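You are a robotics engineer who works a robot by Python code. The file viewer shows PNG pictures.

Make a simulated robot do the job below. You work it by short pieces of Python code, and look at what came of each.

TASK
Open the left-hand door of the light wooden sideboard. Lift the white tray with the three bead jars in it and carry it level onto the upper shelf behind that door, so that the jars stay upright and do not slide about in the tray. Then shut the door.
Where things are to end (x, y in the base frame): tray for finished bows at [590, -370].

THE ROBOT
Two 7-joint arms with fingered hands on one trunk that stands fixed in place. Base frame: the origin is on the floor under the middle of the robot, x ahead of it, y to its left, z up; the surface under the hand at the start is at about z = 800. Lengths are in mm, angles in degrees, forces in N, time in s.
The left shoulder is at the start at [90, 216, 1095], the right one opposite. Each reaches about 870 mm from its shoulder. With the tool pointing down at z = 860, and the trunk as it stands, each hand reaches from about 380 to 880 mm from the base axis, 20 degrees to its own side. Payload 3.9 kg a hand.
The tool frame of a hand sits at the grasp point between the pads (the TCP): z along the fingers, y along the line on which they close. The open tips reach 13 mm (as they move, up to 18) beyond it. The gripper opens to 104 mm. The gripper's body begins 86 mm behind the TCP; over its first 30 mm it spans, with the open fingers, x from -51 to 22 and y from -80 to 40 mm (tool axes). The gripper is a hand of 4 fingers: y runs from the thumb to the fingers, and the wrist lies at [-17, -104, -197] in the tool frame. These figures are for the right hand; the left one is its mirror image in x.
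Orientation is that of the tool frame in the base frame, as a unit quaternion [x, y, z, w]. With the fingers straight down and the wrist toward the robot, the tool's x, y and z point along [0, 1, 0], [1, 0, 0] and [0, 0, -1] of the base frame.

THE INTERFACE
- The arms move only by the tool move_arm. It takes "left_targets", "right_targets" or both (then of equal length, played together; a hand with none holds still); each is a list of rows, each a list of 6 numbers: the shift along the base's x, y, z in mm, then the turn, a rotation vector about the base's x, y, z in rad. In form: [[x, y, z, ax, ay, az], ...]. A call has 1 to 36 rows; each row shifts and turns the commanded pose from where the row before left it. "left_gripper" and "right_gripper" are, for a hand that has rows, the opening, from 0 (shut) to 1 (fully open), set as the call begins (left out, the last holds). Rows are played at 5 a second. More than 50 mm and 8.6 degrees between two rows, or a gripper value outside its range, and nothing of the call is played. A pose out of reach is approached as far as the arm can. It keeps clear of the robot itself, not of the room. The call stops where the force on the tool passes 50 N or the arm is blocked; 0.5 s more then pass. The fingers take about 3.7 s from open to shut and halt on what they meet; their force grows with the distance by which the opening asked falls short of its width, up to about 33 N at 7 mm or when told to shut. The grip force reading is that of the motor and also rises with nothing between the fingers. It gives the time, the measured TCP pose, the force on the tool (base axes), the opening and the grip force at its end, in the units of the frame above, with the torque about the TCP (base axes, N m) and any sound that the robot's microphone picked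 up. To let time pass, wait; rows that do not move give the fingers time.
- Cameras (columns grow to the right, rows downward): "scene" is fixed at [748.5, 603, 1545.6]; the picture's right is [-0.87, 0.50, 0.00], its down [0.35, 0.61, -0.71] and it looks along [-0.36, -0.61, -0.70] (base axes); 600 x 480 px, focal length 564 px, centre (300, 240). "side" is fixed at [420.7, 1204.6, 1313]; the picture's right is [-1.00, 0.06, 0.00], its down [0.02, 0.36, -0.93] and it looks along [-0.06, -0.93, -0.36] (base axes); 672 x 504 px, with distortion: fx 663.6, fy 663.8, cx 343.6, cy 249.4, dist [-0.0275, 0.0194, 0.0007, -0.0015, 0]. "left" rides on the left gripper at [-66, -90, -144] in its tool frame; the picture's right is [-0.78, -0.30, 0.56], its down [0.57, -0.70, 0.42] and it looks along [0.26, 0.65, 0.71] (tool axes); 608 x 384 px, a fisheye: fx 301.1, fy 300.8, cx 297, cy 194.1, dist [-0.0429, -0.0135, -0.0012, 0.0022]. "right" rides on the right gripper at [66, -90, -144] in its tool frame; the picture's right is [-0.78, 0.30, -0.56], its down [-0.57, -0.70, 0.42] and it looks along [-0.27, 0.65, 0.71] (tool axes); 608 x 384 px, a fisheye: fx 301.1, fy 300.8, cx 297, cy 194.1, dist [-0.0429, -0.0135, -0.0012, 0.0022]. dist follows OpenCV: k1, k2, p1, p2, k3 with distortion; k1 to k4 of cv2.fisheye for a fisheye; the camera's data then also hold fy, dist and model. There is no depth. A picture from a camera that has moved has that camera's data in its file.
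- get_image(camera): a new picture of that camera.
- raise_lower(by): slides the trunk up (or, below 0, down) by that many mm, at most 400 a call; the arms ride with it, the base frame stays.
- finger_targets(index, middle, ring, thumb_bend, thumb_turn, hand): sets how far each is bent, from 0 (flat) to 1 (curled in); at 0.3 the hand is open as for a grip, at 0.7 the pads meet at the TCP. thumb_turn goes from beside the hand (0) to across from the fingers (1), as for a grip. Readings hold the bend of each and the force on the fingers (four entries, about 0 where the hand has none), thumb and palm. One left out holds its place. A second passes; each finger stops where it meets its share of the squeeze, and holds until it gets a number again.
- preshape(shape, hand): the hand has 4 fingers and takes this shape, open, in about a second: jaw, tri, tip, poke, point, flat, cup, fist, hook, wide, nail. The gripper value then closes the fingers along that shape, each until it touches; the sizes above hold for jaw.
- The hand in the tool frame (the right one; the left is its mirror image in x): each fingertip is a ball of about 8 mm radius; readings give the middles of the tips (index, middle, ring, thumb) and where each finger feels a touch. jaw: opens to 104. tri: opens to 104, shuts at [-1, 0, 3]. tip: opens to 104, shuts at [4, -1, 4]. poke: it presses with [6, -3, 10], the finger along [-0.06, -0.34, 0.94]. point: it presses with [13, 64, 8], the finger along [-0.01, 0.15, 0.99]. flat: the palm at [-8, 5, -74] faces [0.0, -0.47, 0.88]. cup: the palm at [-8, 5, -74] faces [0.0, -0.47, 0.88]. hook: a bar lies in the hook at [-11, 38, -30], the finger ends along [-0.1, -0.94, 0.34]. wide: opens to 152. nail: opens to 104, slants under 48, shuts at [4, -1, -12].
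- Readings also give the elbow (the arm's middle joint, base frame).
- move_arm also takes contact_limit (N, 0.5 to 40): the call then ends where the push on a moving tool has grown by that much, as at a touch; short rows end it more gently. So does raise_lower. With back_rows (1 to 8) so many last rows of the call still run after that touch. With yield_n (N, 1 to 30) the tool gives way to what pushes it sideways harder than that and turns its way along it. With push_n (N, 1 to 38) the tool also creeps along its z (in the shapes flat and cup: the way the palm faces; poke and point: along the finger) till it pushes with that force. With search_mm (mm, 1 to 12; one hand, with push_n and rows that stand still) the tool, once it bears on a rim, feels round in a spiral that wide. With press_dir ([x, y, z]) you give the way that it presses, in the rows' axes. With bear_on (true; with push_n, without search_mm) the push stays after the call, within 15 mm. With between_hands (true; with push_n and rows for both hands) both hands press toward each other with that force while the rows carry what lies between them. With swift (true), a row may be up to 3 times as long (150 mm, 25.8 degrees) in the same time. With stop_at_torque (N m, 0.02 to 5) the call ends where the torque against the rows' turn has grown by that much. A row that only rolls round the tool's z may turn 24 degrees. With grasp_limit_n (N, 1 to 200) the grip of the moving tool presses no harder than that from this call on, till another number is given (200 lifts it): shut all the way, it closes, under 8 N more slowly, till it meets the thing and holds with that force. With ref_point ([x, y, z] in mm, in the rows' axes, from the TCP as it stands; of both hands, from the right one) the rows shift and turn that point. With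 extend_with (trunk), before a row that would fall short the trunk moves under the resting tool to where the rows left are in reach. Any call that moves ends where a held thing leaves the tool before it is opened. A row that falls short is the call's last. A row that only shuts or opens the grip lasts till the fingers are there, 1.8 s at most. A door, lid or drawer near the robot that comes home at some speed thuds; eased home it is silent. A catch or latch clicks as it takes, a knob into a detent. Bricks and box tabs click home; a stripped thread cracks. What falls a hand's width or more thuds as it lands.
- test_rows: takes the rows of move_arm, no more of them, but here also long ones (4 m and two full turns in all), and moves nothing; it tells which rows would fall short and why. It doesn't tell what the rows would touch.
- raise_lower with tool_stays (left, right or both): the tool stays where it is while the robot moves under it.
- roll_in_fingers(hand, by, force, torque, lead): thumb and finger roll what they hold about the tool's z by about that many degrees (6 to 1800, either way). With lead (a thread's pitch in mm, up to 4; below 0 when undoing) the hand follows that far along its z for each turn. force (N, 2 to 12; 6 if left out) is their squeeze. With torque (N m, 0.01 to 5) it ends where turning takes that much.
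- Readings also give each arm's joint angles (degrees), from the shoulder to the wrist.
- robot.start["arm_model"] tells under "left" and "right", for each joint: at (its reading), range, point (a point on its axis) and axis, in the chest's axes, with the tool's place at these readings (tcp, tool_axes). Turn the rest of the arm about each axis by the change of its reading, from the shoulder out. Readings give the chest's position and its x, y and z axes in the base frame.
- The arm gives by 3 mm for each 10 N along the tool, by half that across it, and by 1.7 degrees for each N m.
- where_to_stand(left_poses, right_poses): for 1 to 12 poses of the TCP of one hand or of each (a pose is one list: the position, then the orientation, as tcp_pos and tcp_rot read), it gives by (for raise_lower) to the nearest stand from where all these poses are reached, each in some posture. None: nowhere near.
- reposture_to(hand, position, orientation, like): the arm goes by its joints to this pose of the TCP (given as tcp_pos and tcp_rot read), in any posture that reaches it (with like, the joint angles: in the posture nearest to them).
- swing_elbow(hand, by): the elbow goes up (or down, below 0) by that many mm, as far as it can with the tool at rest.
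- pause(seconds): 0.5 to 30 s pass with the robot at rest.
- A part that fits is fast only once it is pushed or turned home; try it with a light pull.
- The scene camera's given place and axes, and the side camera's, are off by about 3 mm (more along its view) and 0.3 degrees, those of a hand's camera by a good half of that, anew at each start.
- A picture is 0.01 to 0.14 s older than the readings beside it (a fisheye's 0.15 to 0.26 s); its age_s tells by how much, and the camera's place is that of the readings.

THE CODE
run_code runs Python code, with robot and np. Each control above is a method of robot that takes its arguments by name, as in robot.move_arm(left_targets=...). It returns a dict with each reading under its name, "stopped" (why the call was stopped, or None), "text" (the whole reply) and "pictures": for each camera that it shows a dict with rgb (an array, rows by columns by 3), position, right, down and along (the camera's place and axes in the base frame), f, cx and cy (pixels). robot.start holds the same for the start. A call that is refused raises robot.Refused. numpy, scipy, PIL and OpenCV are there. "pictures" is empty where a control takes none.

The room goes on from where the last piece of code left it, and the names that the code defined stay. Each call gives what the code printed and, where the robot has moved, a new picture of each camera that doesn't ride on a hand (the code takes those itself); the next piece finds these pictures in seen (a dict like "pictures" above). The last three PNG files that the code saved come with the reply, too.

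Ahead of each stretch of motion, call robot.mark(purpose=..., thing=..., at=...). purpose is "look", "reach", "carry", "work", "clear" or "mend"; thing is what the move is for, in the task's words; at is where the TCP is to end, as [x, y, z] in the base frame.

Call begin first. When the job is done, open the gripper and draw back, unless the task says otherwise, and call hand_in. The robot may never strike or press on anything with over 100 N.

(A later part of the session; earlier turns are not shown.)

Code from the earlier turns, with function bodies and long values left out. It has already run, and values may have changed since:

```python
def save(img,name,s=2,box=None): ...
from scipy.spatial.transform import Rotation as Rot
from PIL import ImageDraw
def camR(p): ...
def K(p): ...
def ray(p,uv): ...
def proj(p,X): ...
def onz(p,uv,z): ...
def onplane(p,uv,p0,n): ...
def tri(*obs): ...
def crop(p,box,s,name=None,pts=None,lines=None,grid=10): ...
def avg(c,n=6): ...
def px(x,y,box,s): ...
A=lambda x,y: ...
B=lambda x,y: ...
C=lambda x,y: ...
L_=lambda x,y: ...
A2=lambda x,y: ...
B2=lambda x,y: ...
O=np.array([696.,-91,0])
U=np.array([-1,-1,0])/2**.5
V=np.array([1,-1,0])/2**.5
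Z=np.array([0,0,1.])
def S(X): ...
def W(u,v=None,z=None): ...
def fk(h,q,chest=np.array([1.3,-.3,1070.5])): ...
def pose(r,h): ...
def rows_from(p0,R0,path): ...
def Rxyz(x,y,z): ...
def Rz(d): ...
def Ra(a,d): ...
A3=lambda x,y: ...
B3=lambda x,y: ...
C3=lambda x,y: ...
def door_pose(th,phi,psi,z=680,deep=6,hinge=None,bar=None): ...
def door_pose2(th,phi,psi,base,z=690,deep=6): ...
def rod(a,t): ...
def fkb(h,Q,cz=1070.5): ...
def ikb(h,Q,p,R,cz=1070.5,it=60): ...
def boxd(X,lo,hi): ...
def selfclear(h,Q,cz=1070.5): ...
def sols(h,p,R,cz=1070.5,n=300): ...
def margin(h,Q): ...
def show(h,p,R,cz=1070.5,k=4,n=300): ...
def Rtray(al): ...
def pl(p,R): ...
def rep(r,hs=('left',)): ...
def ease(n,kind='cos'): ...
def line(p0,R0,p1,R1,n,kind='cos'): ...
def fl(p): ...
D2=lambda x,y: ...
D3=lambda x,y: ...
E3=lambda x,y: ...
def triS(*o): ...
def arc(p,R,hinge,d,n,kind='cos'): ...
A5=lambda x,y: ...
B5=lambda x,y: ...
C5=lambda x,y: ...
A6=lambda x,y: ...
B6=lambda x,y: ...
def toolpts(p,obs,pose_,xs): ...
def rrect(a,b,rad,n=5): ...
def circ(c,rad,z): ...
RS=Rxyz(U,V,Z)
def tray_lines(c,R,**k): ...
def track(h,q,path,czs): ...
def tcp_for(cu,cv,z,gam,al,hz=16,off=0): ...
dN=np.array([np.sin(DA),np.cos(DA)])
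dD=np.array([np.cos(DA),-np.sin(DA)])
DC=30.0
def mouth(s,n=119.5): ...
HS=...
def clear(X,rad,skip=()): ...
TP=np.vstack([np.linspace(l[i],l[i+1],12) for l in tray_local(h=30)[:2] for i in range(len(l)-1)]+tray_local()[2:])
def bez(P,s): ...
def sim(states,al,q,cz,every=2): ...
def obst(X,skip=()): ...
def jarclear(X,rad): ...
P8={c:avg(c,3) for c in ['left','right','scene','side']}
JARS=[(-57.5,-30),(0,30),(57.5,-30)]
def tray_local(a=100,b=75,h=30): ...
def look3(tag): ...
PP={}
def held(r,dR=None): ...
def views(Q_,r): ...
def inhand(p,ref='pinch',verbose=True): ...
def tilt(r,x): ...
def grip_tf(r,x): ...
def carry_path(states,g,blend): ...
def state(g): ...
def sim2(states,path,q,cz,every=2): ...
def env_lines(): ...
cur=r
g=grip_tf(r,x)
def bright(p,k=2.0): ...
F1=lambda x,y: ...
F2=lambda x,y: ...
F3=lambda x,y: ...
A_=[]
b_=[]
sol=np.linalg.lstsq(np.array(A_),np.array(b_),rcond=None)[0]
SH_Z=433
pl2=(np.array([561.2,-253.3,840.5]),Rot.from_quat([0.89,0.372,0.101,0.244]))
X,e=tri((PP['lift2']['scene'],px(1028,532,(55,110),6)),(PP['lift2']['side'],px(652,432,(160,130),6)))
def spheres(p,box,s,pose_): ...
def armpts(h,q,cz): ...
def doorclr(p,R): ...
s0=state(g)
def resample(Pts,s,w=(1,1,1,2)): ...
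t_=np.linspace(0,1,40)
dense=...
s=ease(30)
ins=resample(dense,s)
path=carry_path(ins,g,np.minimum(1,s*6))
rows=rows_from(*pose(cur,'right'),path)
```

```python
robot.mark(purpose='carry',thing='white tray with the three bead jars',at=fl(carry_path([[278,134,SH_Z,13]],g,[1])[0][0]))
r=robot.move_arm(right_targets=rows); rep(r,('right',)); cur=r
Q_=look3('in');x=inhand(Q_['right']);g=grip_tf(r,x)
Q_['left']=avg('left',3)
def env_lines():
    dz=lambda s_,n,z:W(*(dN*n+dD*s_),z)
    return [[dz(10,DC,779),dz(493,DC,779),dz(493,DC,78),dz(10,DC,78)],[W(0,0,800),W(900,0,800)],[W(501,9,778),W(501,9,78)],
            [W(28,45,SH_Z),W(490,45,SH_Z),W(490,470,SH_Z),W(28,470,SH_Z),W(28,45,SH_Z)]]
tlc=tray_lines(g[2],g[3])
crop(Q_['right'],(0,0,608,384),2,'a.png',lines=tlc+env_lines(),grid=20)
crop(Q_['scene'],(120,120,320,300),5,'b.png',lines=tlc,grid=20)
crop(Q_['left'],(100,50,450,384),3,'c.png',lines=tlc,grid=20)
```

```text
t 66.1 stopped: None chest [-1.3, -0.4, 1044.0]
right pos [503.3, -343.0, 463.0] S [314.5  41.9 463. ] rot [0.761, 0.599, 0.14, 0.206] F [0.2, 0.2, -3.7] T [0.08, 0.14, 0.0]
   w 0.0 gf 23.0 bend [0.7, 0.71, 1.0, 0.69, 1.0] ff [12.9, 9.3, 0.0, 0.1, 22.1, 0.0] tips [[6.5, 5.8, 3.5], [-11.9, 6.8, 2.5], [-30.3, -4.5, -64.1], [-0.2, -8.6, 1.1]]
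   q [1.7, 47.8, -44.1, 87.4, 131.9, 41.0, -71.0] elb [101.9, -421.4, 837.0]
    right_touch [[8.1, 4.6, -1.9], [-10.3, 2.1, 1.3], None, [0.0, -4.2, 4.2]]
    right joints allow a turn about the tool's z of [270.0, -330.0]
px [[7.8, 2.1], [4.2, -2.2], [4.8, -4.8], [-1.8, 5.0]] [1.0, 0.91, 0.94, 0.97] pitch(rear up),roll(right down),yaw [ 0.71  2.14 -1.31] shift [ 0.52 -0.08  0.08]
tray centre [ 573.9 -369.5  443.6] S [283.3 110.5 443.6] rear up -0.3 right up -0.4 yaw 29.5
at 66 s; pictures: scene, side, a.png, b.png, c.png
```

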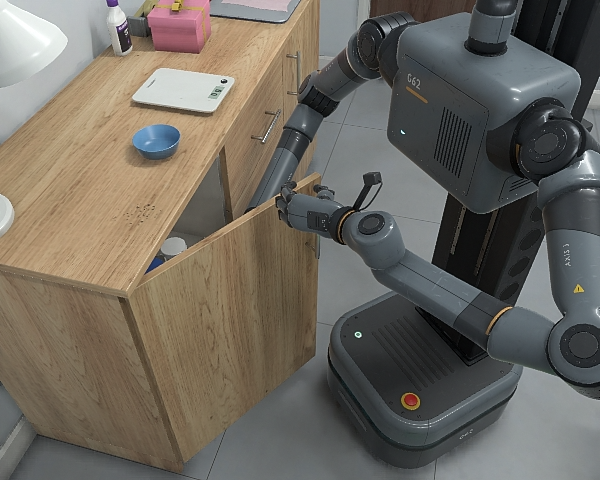

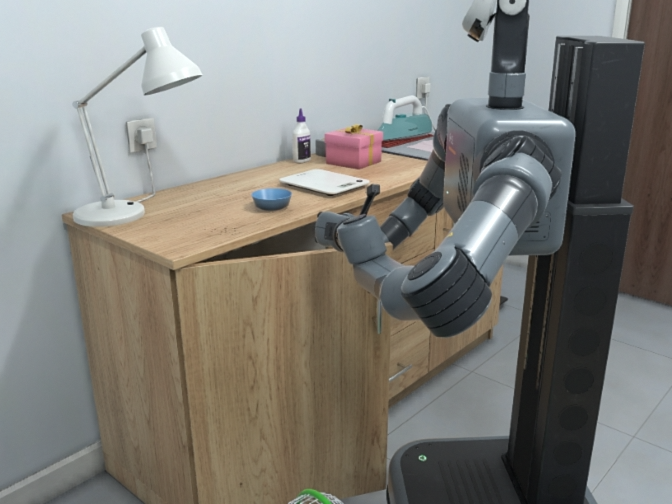

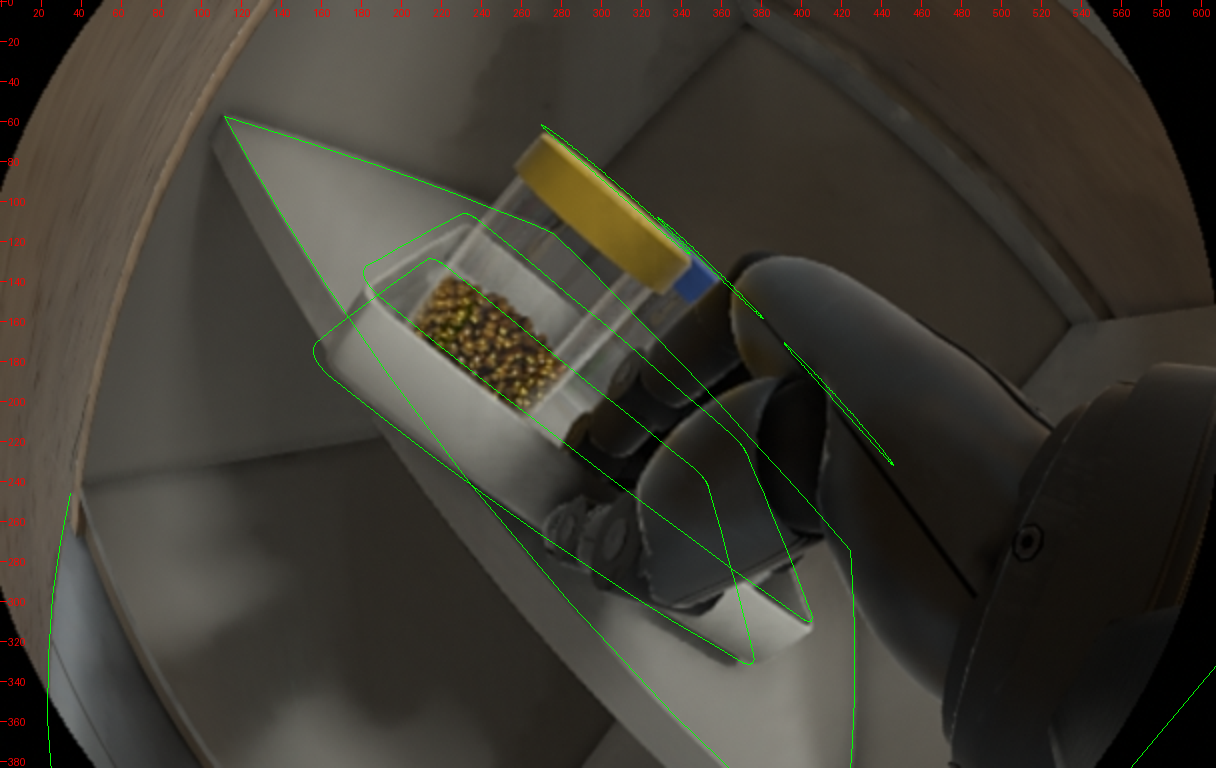

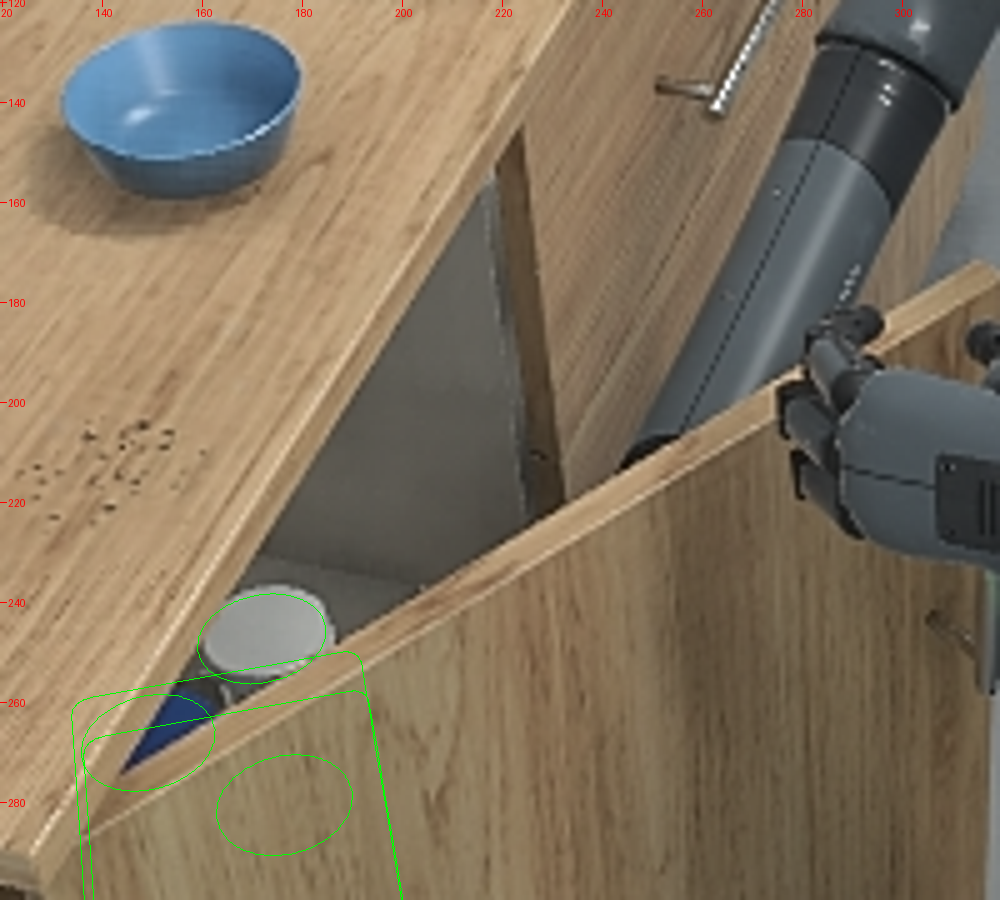

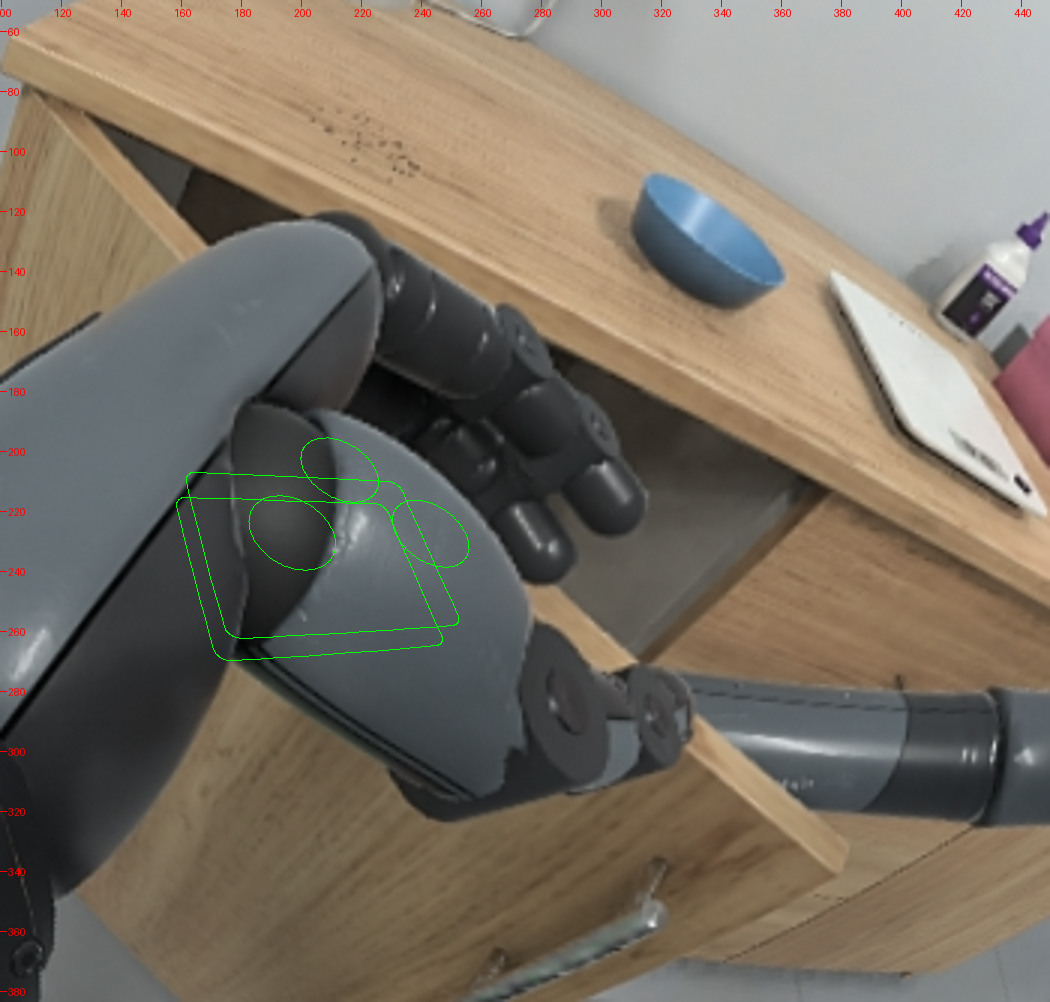

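```python
s0=state(g);s=ease(12)
sts=bez([s0,[282,128,441,23],[280,136,439,18],[280,136,SH_Z-1,18]],s)
path=carry_path(sts,g,np.minimum(1,s*2))
path=[(p,Ra(Rz(q[3]).apply(U),-3.5*t**4)*R) for (p,R),q,t in zip(path,sts,s)]
print([doorclr(*x_)[1] for x_ in path])
rows=rows_from(*pose(cur,'right'),path)+[[0]*6]*2
robot.mark(purpose='carry',thing='white tray with the three bead jars',at=fl(path[-1][0]))
r=robot.move_arm(right_targets=rows,contact_limit=4.5); rep(r,('right',)); cur=r
print('planned',path[-1][0])
Q_=look3('down');x=inhand(Q_['right']);g=grip_tf(r,x)
tlc=tray_lines(g[2],g[3])
crop(bright(Q_['right'],1.5),(0,0,608,384),2,'a.png',lines=tlc+env_lines(),grid=20)
crop(bright(Q_['right'],1.6),(130,40,430,340),4,'b.png',grid=20)
```

```text
[np.float64(14.2), np.float64(13.3), np.float64(12.0), np.float64(10.3), np.float64(8.5), np.float64(6.8), np.float64(5.8), np.float64(5.3), np.float64(5.5), np.float64(6.1), np.float64(6.7), np.float64(6.9)]
t 69.1 stopped: None chest [-1.6, -0.2, 1044.0]
right pos [530.3, -346.9, 451.3] S [298.1  63.8 451.3] rot [0.822, 0.524, 0.104, 0.199] F [-0.2, -1.4, -0.7] T [0.06, 0.05, 0.01]
   w 0.0 gf 23.1 bend [0.7, 0.71, 1.0, 0.69, 1.0] ff [11.4, 9.1, 0.0, 0.0, 20.0, 0.1] tips [[6.5, 5.8, 3.5], [-11.9, 6.8, 2.5], [-30.3, -4.5, -64.1], [0.6, -7.3, 3.0]]
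   q [6.9, 40.7, -41.5, 79.9, 142.0, 47.4, -78.2] elb [128.1, -392.8, 816.8]
    left_mean force [0.23, 0.34, -0.03]
    right_mean force [-0.26, -0.79, -0.34]
    right_touch [[8.1, 1.8, 0.2], [-11.4, 0.9, 1.3], None, [-0.2, -2.9, 4.1]]
    right joints allow a turn about the tool's z of [270.0, -320.0]
planned [ 530.26 -345.04  451.  ]
px [[9.7, 1.2], [4.8, -3.0], [5.0, -5.0], [-1.0, 6.0]] [1.0, 0.84, 0.95, 0.97] pitch(rear up),roll(right down),yaw [ 1.83  2.25 -1.4 ] shift [ 0.58 -0.89  0.32]
tray centre [ 592.8 -386.4  429.9] S [281.9 135.9 429.9] rear up -2.1 right up -0.2 yaw 17.9
at 69 s; pictures: scene, side, a.png, b.png
```

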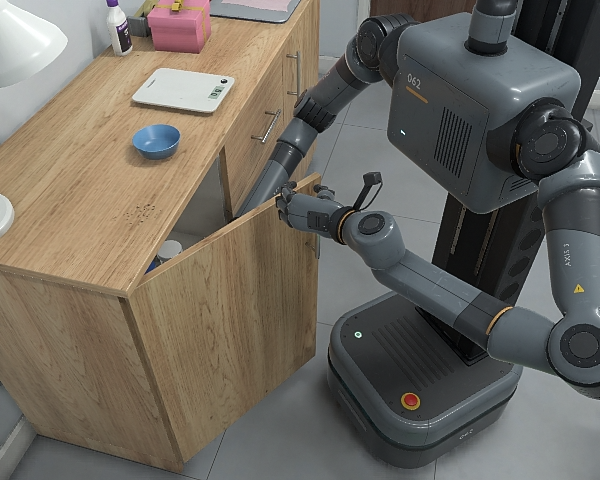

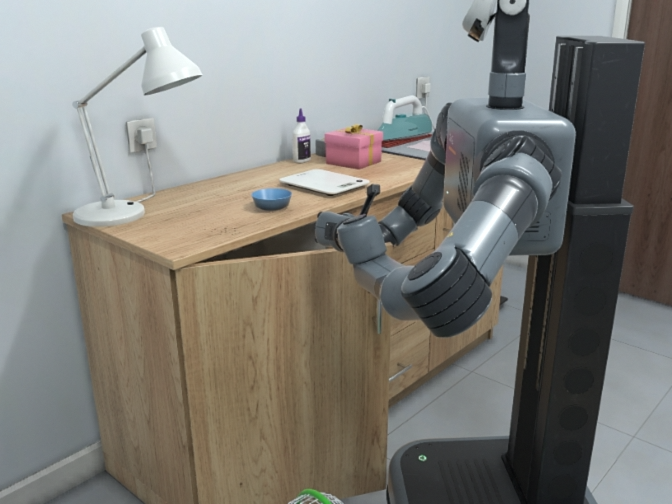

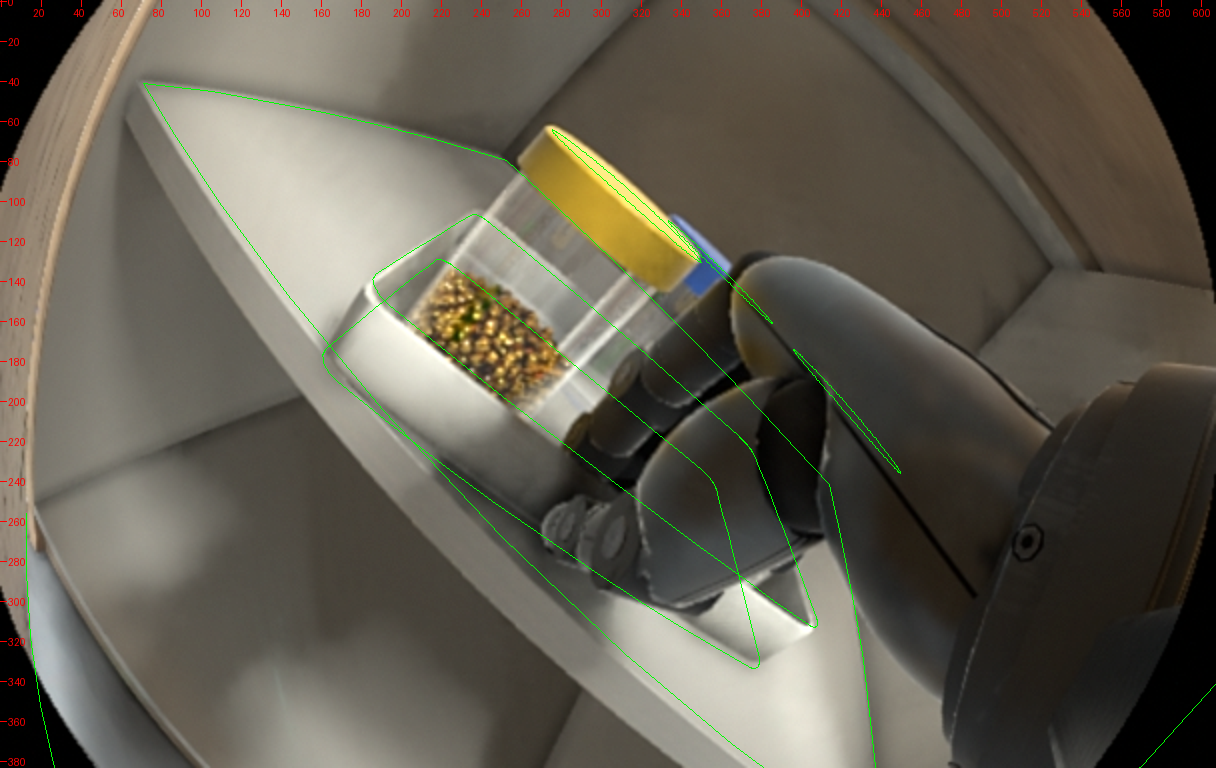

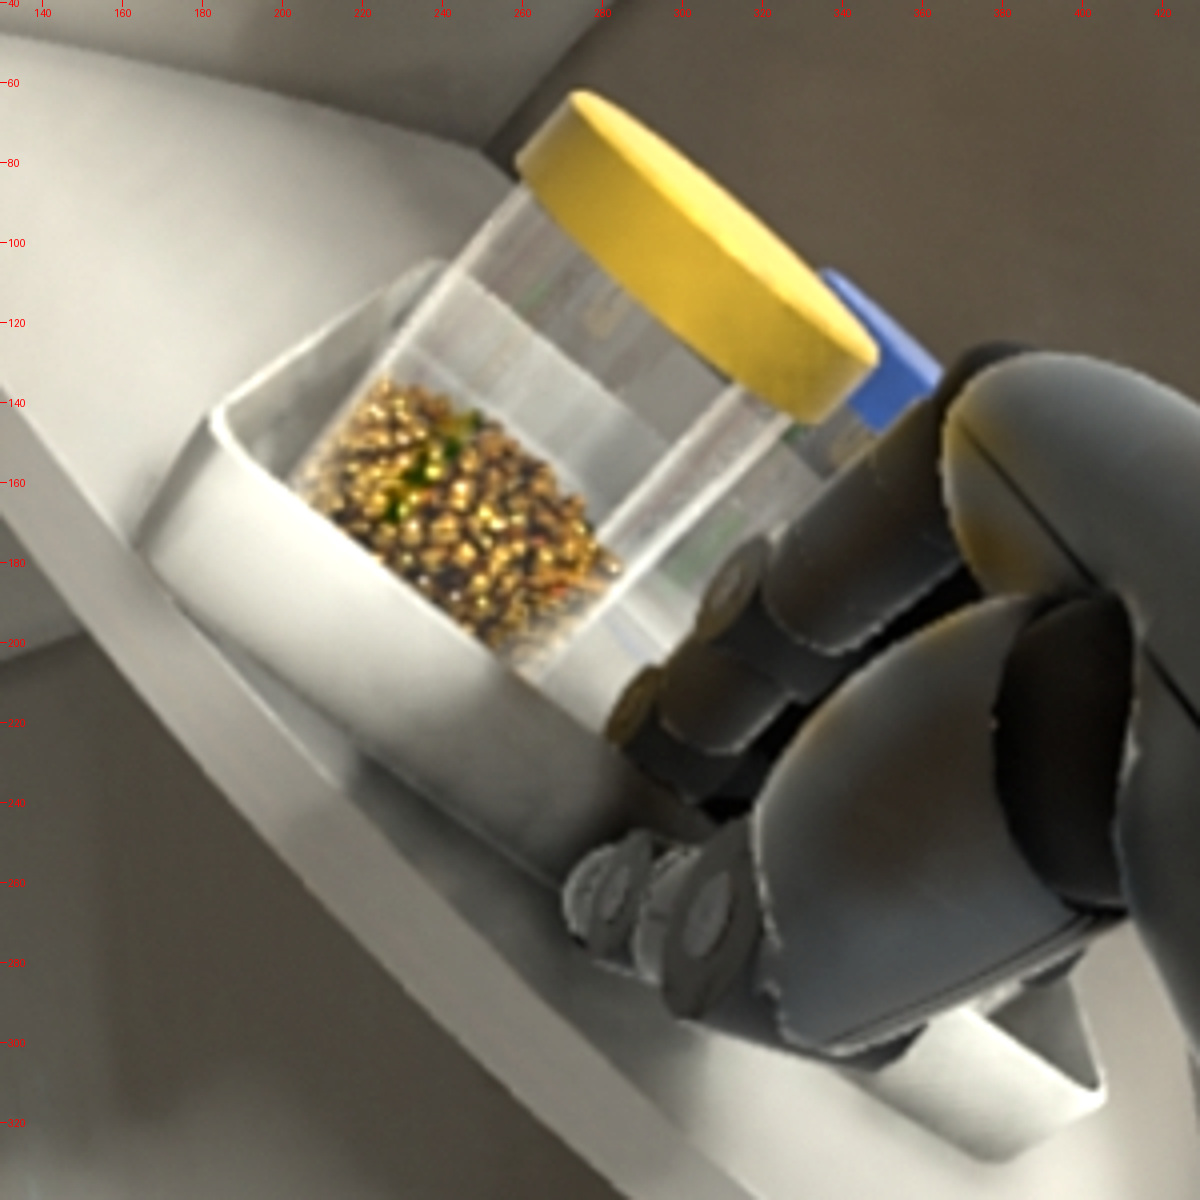

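```python
p0,R0=pose(cur,'right');DOWN=(p0,R0);e18=Rz(18).apply(V)
pout=W(*mouth(575,118),505)
robot.mark(purpose='clear',thing='white tray with the three bead jars',at=fl(pout))
r=robot.move_arm(right_targets=[[0]*6,[0,0,0,0,0,0],[0,0,1,0,0,0],[0,0,1.5,0,0,0],[0,0,0.5,0,0,0]],right_gripper=0.135,grasp_limit_n=200); rep(r,('right',)); cur=r
if r['right_grip_width']>10 and max(r['right_finger forces'])<1.0:
    p0,R0=pose(cur,'right')
    rows=rows_from(p0,R0,line(p0,R0,p0+Z*24-e18*2,R0,5))
    r=robot.move_arm(right_targets=rows); rep(r,('right',)); cur=r
Q_=look3('rel')
crop(bright(Q_['right'],1.6),(130,40,430,340),4,'b.png',grid=20)
```

```text
t 71.2 stopped: None chest [-0.2, -0.2, 1044.3]
right pos [531.7, -346.2, 456.4] S [296.6  64.3 456.4] rot [0.822, 0.525, 0.103, 0.195] F [1.8, 0.3, 5.8] T [0.05, 0.0, -0.02]
   w 14.1 gf 0.1 bend [0.64, 0.65, 0.95, 0.64, 1.0] ff [0.1, 0.0, 0.0, 0.1, 4.8, 0.0] tips [[8.5, 14.4, 3.7], [-11.4, 15.1, 3.8], [-30.2, -7.2, -53.5], [-0.3, -18.0, 2.8]]
   q [7.0, 41.4, -41.2, 80.8, 143.5, 47.4, -79.2] elb [128.6, -396.8, 818.8]
    right_touch [None, None, None, [4.1, -21.8, 14.4]]
    right joints allow a turn about the tool's z of [270.0, -320.0]
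at 71 s; pictures: scene, side, b.png
```

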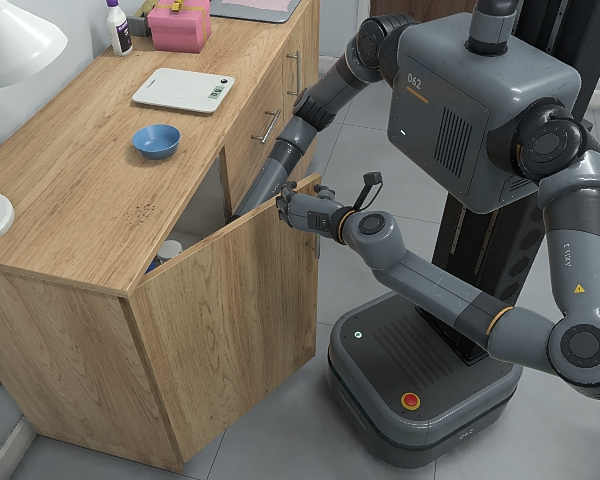

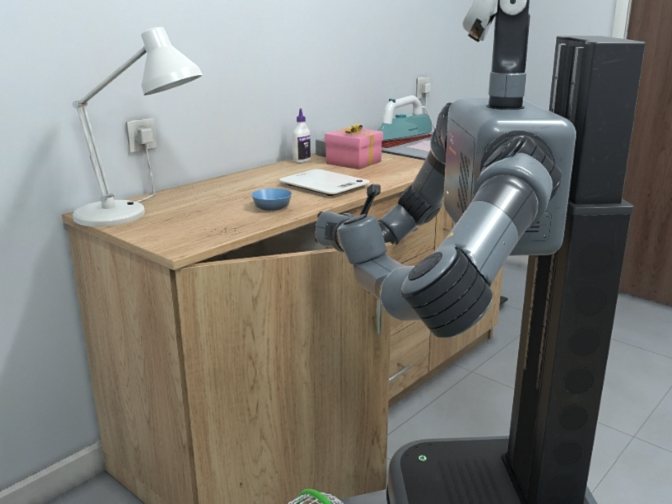

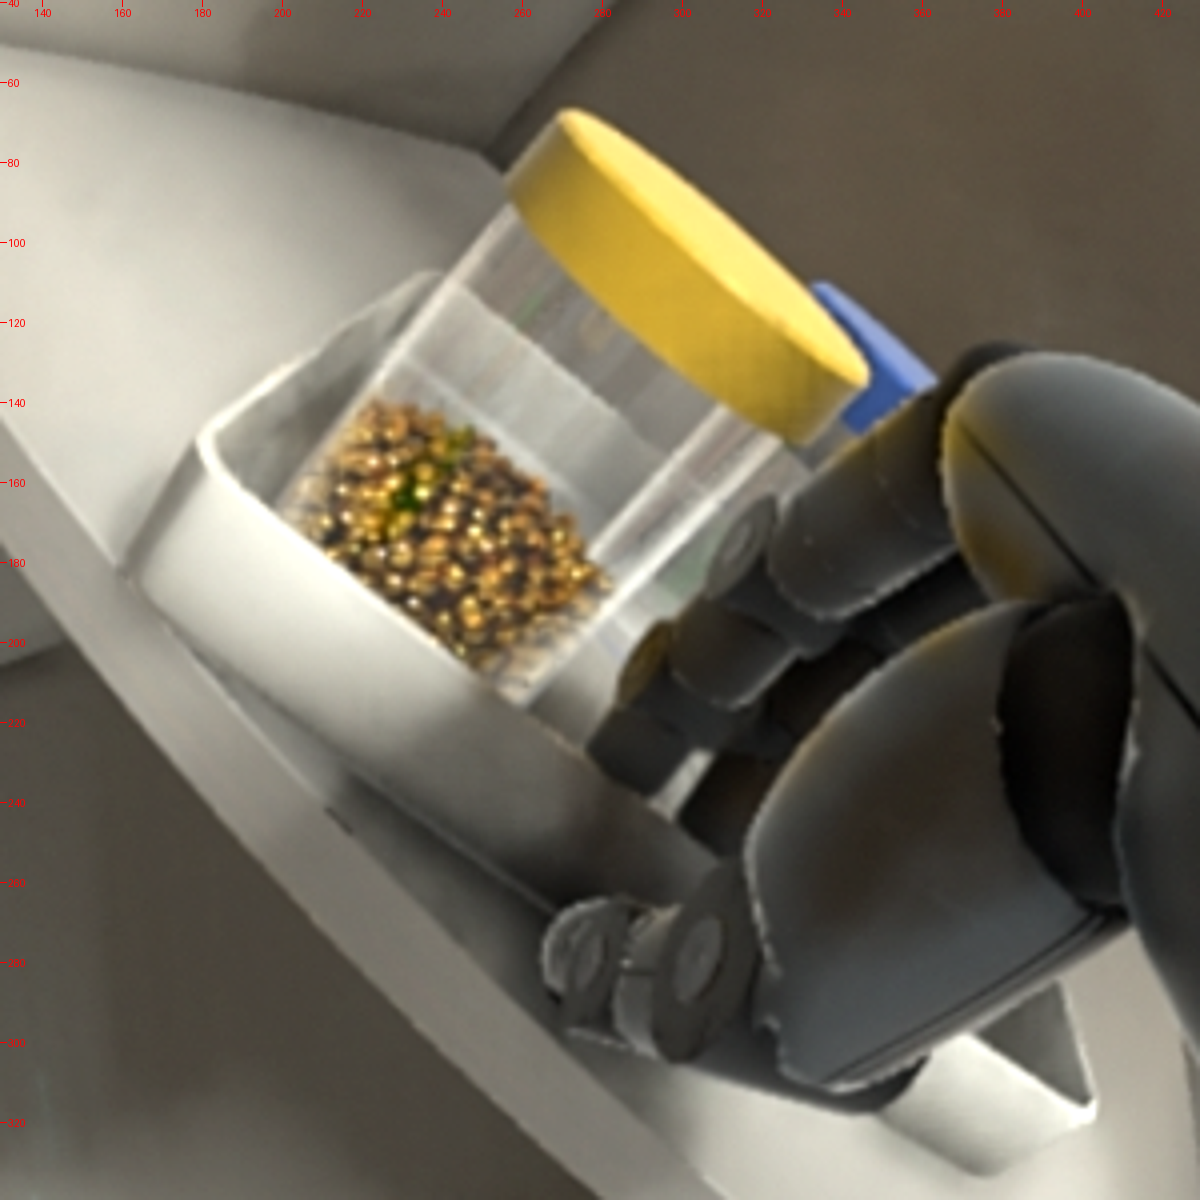

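```python
p0,R0=pose(cur,'right');a=S(p0);a1=S(p0+Z*27-e18*2.5)
t_=np.linspace(0,1,40)
dense=np.vstack([bez([[*a,18],[*a1,18]],t_),
   bez([[*a1,18],[a1[0],a1[1]-1,a1[2]+20,18],[325,15,505,24],[*mouth(300,135),505,45],[*mouth(400,122),505,54]],t_)[1:],
   bez([[*mouth(400,122),505,54],[*mouth(470,116),505,58],[*mouth(565,116),505,58]],t_)[1:]])
sts=resample(dense,ease(26));path=[(W(*q[:3]),Rz(q[3]-18)*R0) for q in sts]
T=track('right',cur['right_joint angles'],path,1044)
trayc=W(281.9,135.9,434);trayR=Rz(18)*RS
tipsl=np.array([[8.5,14.4,3.7,9],[-11.4,15.1,3.8,9],[0,-16,3,11],[-33,32,-33,10],[-11,45,-38,10]])
worst=[]
for q,(p,R),j in zip(sts,path,T):
    X,rad=armpts('right',j,1044);L=trayR.inv().apply(p+R.apply(tipsl[:,:3])-trayc)
    dw=(boxd(L,[-100,-75,0],[100,-72,30])-tipsl[:,3]).min();dj=min((np.hypot(L[:,0]-jx,L[:,1]-jy)-32-tipsl[:,3]).min() for jx,jy in JARS)
    print(q.round(),j.round(),clear(X,rad),'|',clear(p+R.apply(HS[:,:3]),HS[:,3],('shelf',)),'wall %.1f lid %.1f'%(dw,dj))
rows=rows_from(p0,R0,path);print(robot.test_rows(right_targets=rows)['text'])
```

```text
[297.  64. 458.  18.] [  7.  42. -41.  82. 144.  48. -80.   1.] door 27(#12) | door 8(#11) wall -0.0 lid 2.0
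[297.  64. 462.  18.] [  7.  42. -41.  83. 145.  48. -80.   1.] door 26(#12) | door 8(#11) wall 0.4 lid 2.3
[297.  63. 469.  18.] [  6.  44. -41.  85. 146.  49. -81.   1.] door 26(#12) | door 8(#11) wall 1.0 lid 2.7
[297.  62. 479.  18.] [  6.  45. -40.  87. 147.  50. -82.   1.] door 25(#12) | door 7(#11) wall 3.2 lid 3.3
[299.  59. 491.  18.] [  5.  47. -40.  90. 149.  51. -83.   1.] door 24(#12) | door 6(#11) wall 13.1 lid 5.4
[306.  48. 497.  21.] [  3.  49. -40.  94. 149.  50. -83.   1.] door 24(#12) | door 3(#11) wall 26.6 lid 12.4
[314.  35. 501.  24.] [  1.  52. -41.  98. 148.  48. -83.   1.] door 26(#12) | door 0(#11) wall 33.8 lid 22.4
[323.  20. 503.  28.] [ -2.  55. -41. 101. 145.  46. -81.   1.] door 30(#12) | door 0(#11) wall 43.1 lid 34.5
[334.   5. 504.  32.] [ -5.  58. -42. 104. 142.  43. -79.   1.] door 36(#12) | door 1(#11) wall 55.4 lid 48.1
[347. -10. 505.  37.] [ -8.  61. -42. 106. 138.  39. -76.   1.] door 44(#12) | door 4(#11) wall 70.0 lid 63.2
[361. -26. 505.  42.] [-11.  63. -42. 108. 132.  36. -72.   1.] door 48(#10) | door 9(#11) wall 86.4 lid 79.7
[377. -41. 505.  46.] [-15.  65. -42. 110. 125.  33. -68.   1.] door 49(#10) | door 14(#11) wall 104.2 lid 97.5
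[394. -57. 505.  50.] [-19.  67. -41. 111. 116.  31. -62.   1.] door 50(#11) | door 22(#11) wall 122.8 lid 116.5
[412. -72. 505.  53.] [-22.  68. -41. 112. 108.  31. -57.   1.] door 56(#11) | door 42(#11) wall 141.9 lid 136.5
[430. -87. 505.  55.] [-26.  70. -42. 113. 101.  32. -51.   1.] door 68(#11) | door 65(#11) wall 160.6 lid 156.9
[ 449. -100.  505.   56.] [-28.  71. -43. 113.  95.  34. -47.   1.] door 84(#11) | drawers 74(#5) wall 178.5 lid 177.2
[ 468. -113.  505.   56.] [-31.  72. -44. 114.  90.  36. -43.   1.] door 103(#11) | drawers 82(#3) wall 195.6 lid 197.0
[ 485. -124.  505.   57.] [-33.  73. -45. 113.  86.  39. -40.   1.] dhandles 121(#12) | door 90(#4) wall 211.9 lid 215.8
[ 501. -135.  505.   57.] [-34.  74. -46. 113.  83.  41. -38.   1.] dhandles 130(#12) | door 90(#4) wall 227.3 lid 233.3
[ 515. -144.  505.   58.] [-36.  75. -48. 112.  80.  43. -36.   1.] dhandles 139(#12) | door 94(#4) wall 241.6 lid 249.2
[ 528. -152.  505.   58.] [-37.  75. -49. 112.  78.  45. -35.   1.] dhandles 146(#12) | door 99(#4) wall 254.1 lid 263.1
[ 538. -159.  505.   58.] [-38.  75. -50. 111.  77.  47. -34.   1.] dhandles 153(#12) | door 104(#4) wall 264.8 lid 274.9
[ 547. -164.  505.   58.] [-39.  76. -50. 111.  75.  48. -33.   1.] dhandles 158(#12) | door 109(#4) wall 273.4 lid 284.2
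[ 553. -168.  505.   58.] [-39.  76. -51. 110.  74.  49. -32.   1.] dhandles 162(#12) | door 113(#2) wall 279.7 lid 290.8
[ 557. -170.  505.   58.] [-40.  76. -51. 110.  74.  50. -32.   1.] dhandles 164(#12) | door 114(#2) wall 283.5 lid 294.8
[ 558. -171.  505.   58.] [-40.  76. -51. 110.  74.  50. -32.   1.] dhandles 165(#12) | door 115(#2) wall 284.8 lid 296.1
every row is in reach
right fingertips at the last pose, as now bent (base frame): [[191.0, -353.0, 505.0], [196.0, -372.0, 506.0], [157.0, -400.0, 549.0], [164.0, -369.0, 492.0]]
at 71 s; pictures: scene, side
```

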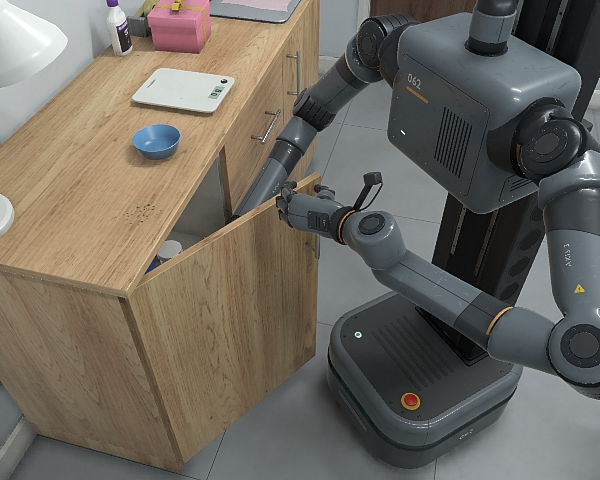

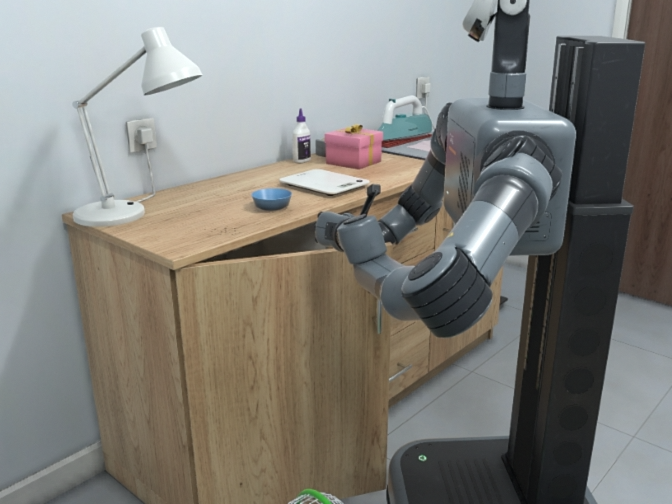

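```python
dense=np.vstack([bez([[*a,18],[*a1,18]],t_),
   bez([[*a1,18],[a1[0],a1[1]-1,a1[2]+20,18],[332,28,505,27],[*mouth(310,152),505,40],[*mouth(400,148),505,44]],t_)[1:],
   bez([[*mouth(400,148),505,44],[*mouth(470,145),505,45],[*mouth(565,145),505,45]],t_)[1:]])
sts=resample(dense,ease(26));path=[(W(*q[:3]),Rz(q[3]-18)*R0) for q in sts]
T=track('right',cur['right_joint angles'],path,1044)
mn=[]
for q,(p,R),j in zip(sts,path,T):
    X,rad=armpts('right',j,1044)
    mn.append([min((v-rad).min() for v in obst(X).values()),min((v-HS[:,3]).min() for v in obst(p+R.apply(HS[:,:3]),('shelf',)).values())])
mn=np.array(mn);print(mn.T.round(),T[-1].round())
rows=rows_from(p0,R0,path);t=robot.test_rows(right_targets=rows)['text'];print(t)
if mn.min()>5 and t.startswith('every'):
    robot.mark(purpose='clear',thing='white tray with the three bead jars',at=fl(path[-1][0]))
    r=robot.move_arm(right_targets=rows); rep(r,('left','right')); cur=r
    Q_=look3('out');Q_['left']=avg('left',3)
    tlc=tray_lines(trayc,trayR)
    crop(bright(Q_['right'],1.6),(170,70,370,260),6,'a.png',lines=tlc,grid=20)
    crop(bright(Q_['right'],1.6),(170,70,370,260),6,'b.png',grid=20)
    crop(Q_['scene'],(120,190,240,300),8,'c.png',lines=tlc,grid=20)
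```

```text
[[ 27.  27.  26.  26.  26.  29.  34.  39.  45.  52.  55.  54.  55.  60.  68.  81.  96. 112. 128. 143. 156. 163. 168. 171. 174. 174.]
 [  9.   9.   8.   8.   7.   7.   8.  10.  12.  15.  18.  21.  24.  37.  48.  53.  63.  74.  84.  93. 100. 107. 107. 107. 107. 108.]] [-42.  74. -46. 111.  86.  52. -36.   1.]
every row is in reach
right fingertips at the last pose, as now bent (base frame): [[201.0, -385.0, 505.0], [201.0, -404.0, 506.0], [157.0, -422.0, 549.0], [171.0, -394.0, 492.0]]
t 76.7 stopped: None chest [-0.0, -0.6, 1044.4]
left pos [329.4, -102.9, 866.0] S [ 267.6 -250.8  866. ] rot [0.698, 0.429, -0.489, 0.299] F [-0.4, -0.3, -0.1] T [0.0, 0.0, -0.01]
   w 30.3 gf 0.0 bend [0.59, 0.58, 0.58, 0.58, 1.0] ff [0.0, 0.0, 0.0, 0.0, 0.1, 0.1] tips [[-8.1, 22.1, 4.0], [11.1, 23.7, 4.7], [31.4, 23.9, -0.3], [-0.3, -24.1, 2.5]]
   q [44.9, 63.8, -81.2, 133.9, -19.8, -5.5, 151.8] elb [242.3, 448.7, 959.3]
right pos [185.2, -392.1, 502.5] S [ 574.1 -148.3  502.5] rot [0.677, 0.702, 0.144, 0.166] F [0.1, 0.5, 0.2] T [-0.03, 0.0, -0.04]
   w 12.9 gf 0.0 bend [0.64, 0.65, 0.95, 0.65, 1.0] ff [0.0, 0.1, 0.1, 0.1, 0.0, 0.0] tips [[8.5, 14.4, 3.7], [-11.4, 15.1, 3.8], [-30.2, -7.2, -53.5], [-0.8, -15.1, 3.0]]
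   q [-41.2, 73.8, -47.5, 110.9, 86.7, 52.8, -35.9] elb [-45.4, -482.5, 975.8]
    right joints allow a turn about the tool's z of [110.0, -270.0]
at 77 s; pictures: scene, side, a.png, b.png, c.png
```

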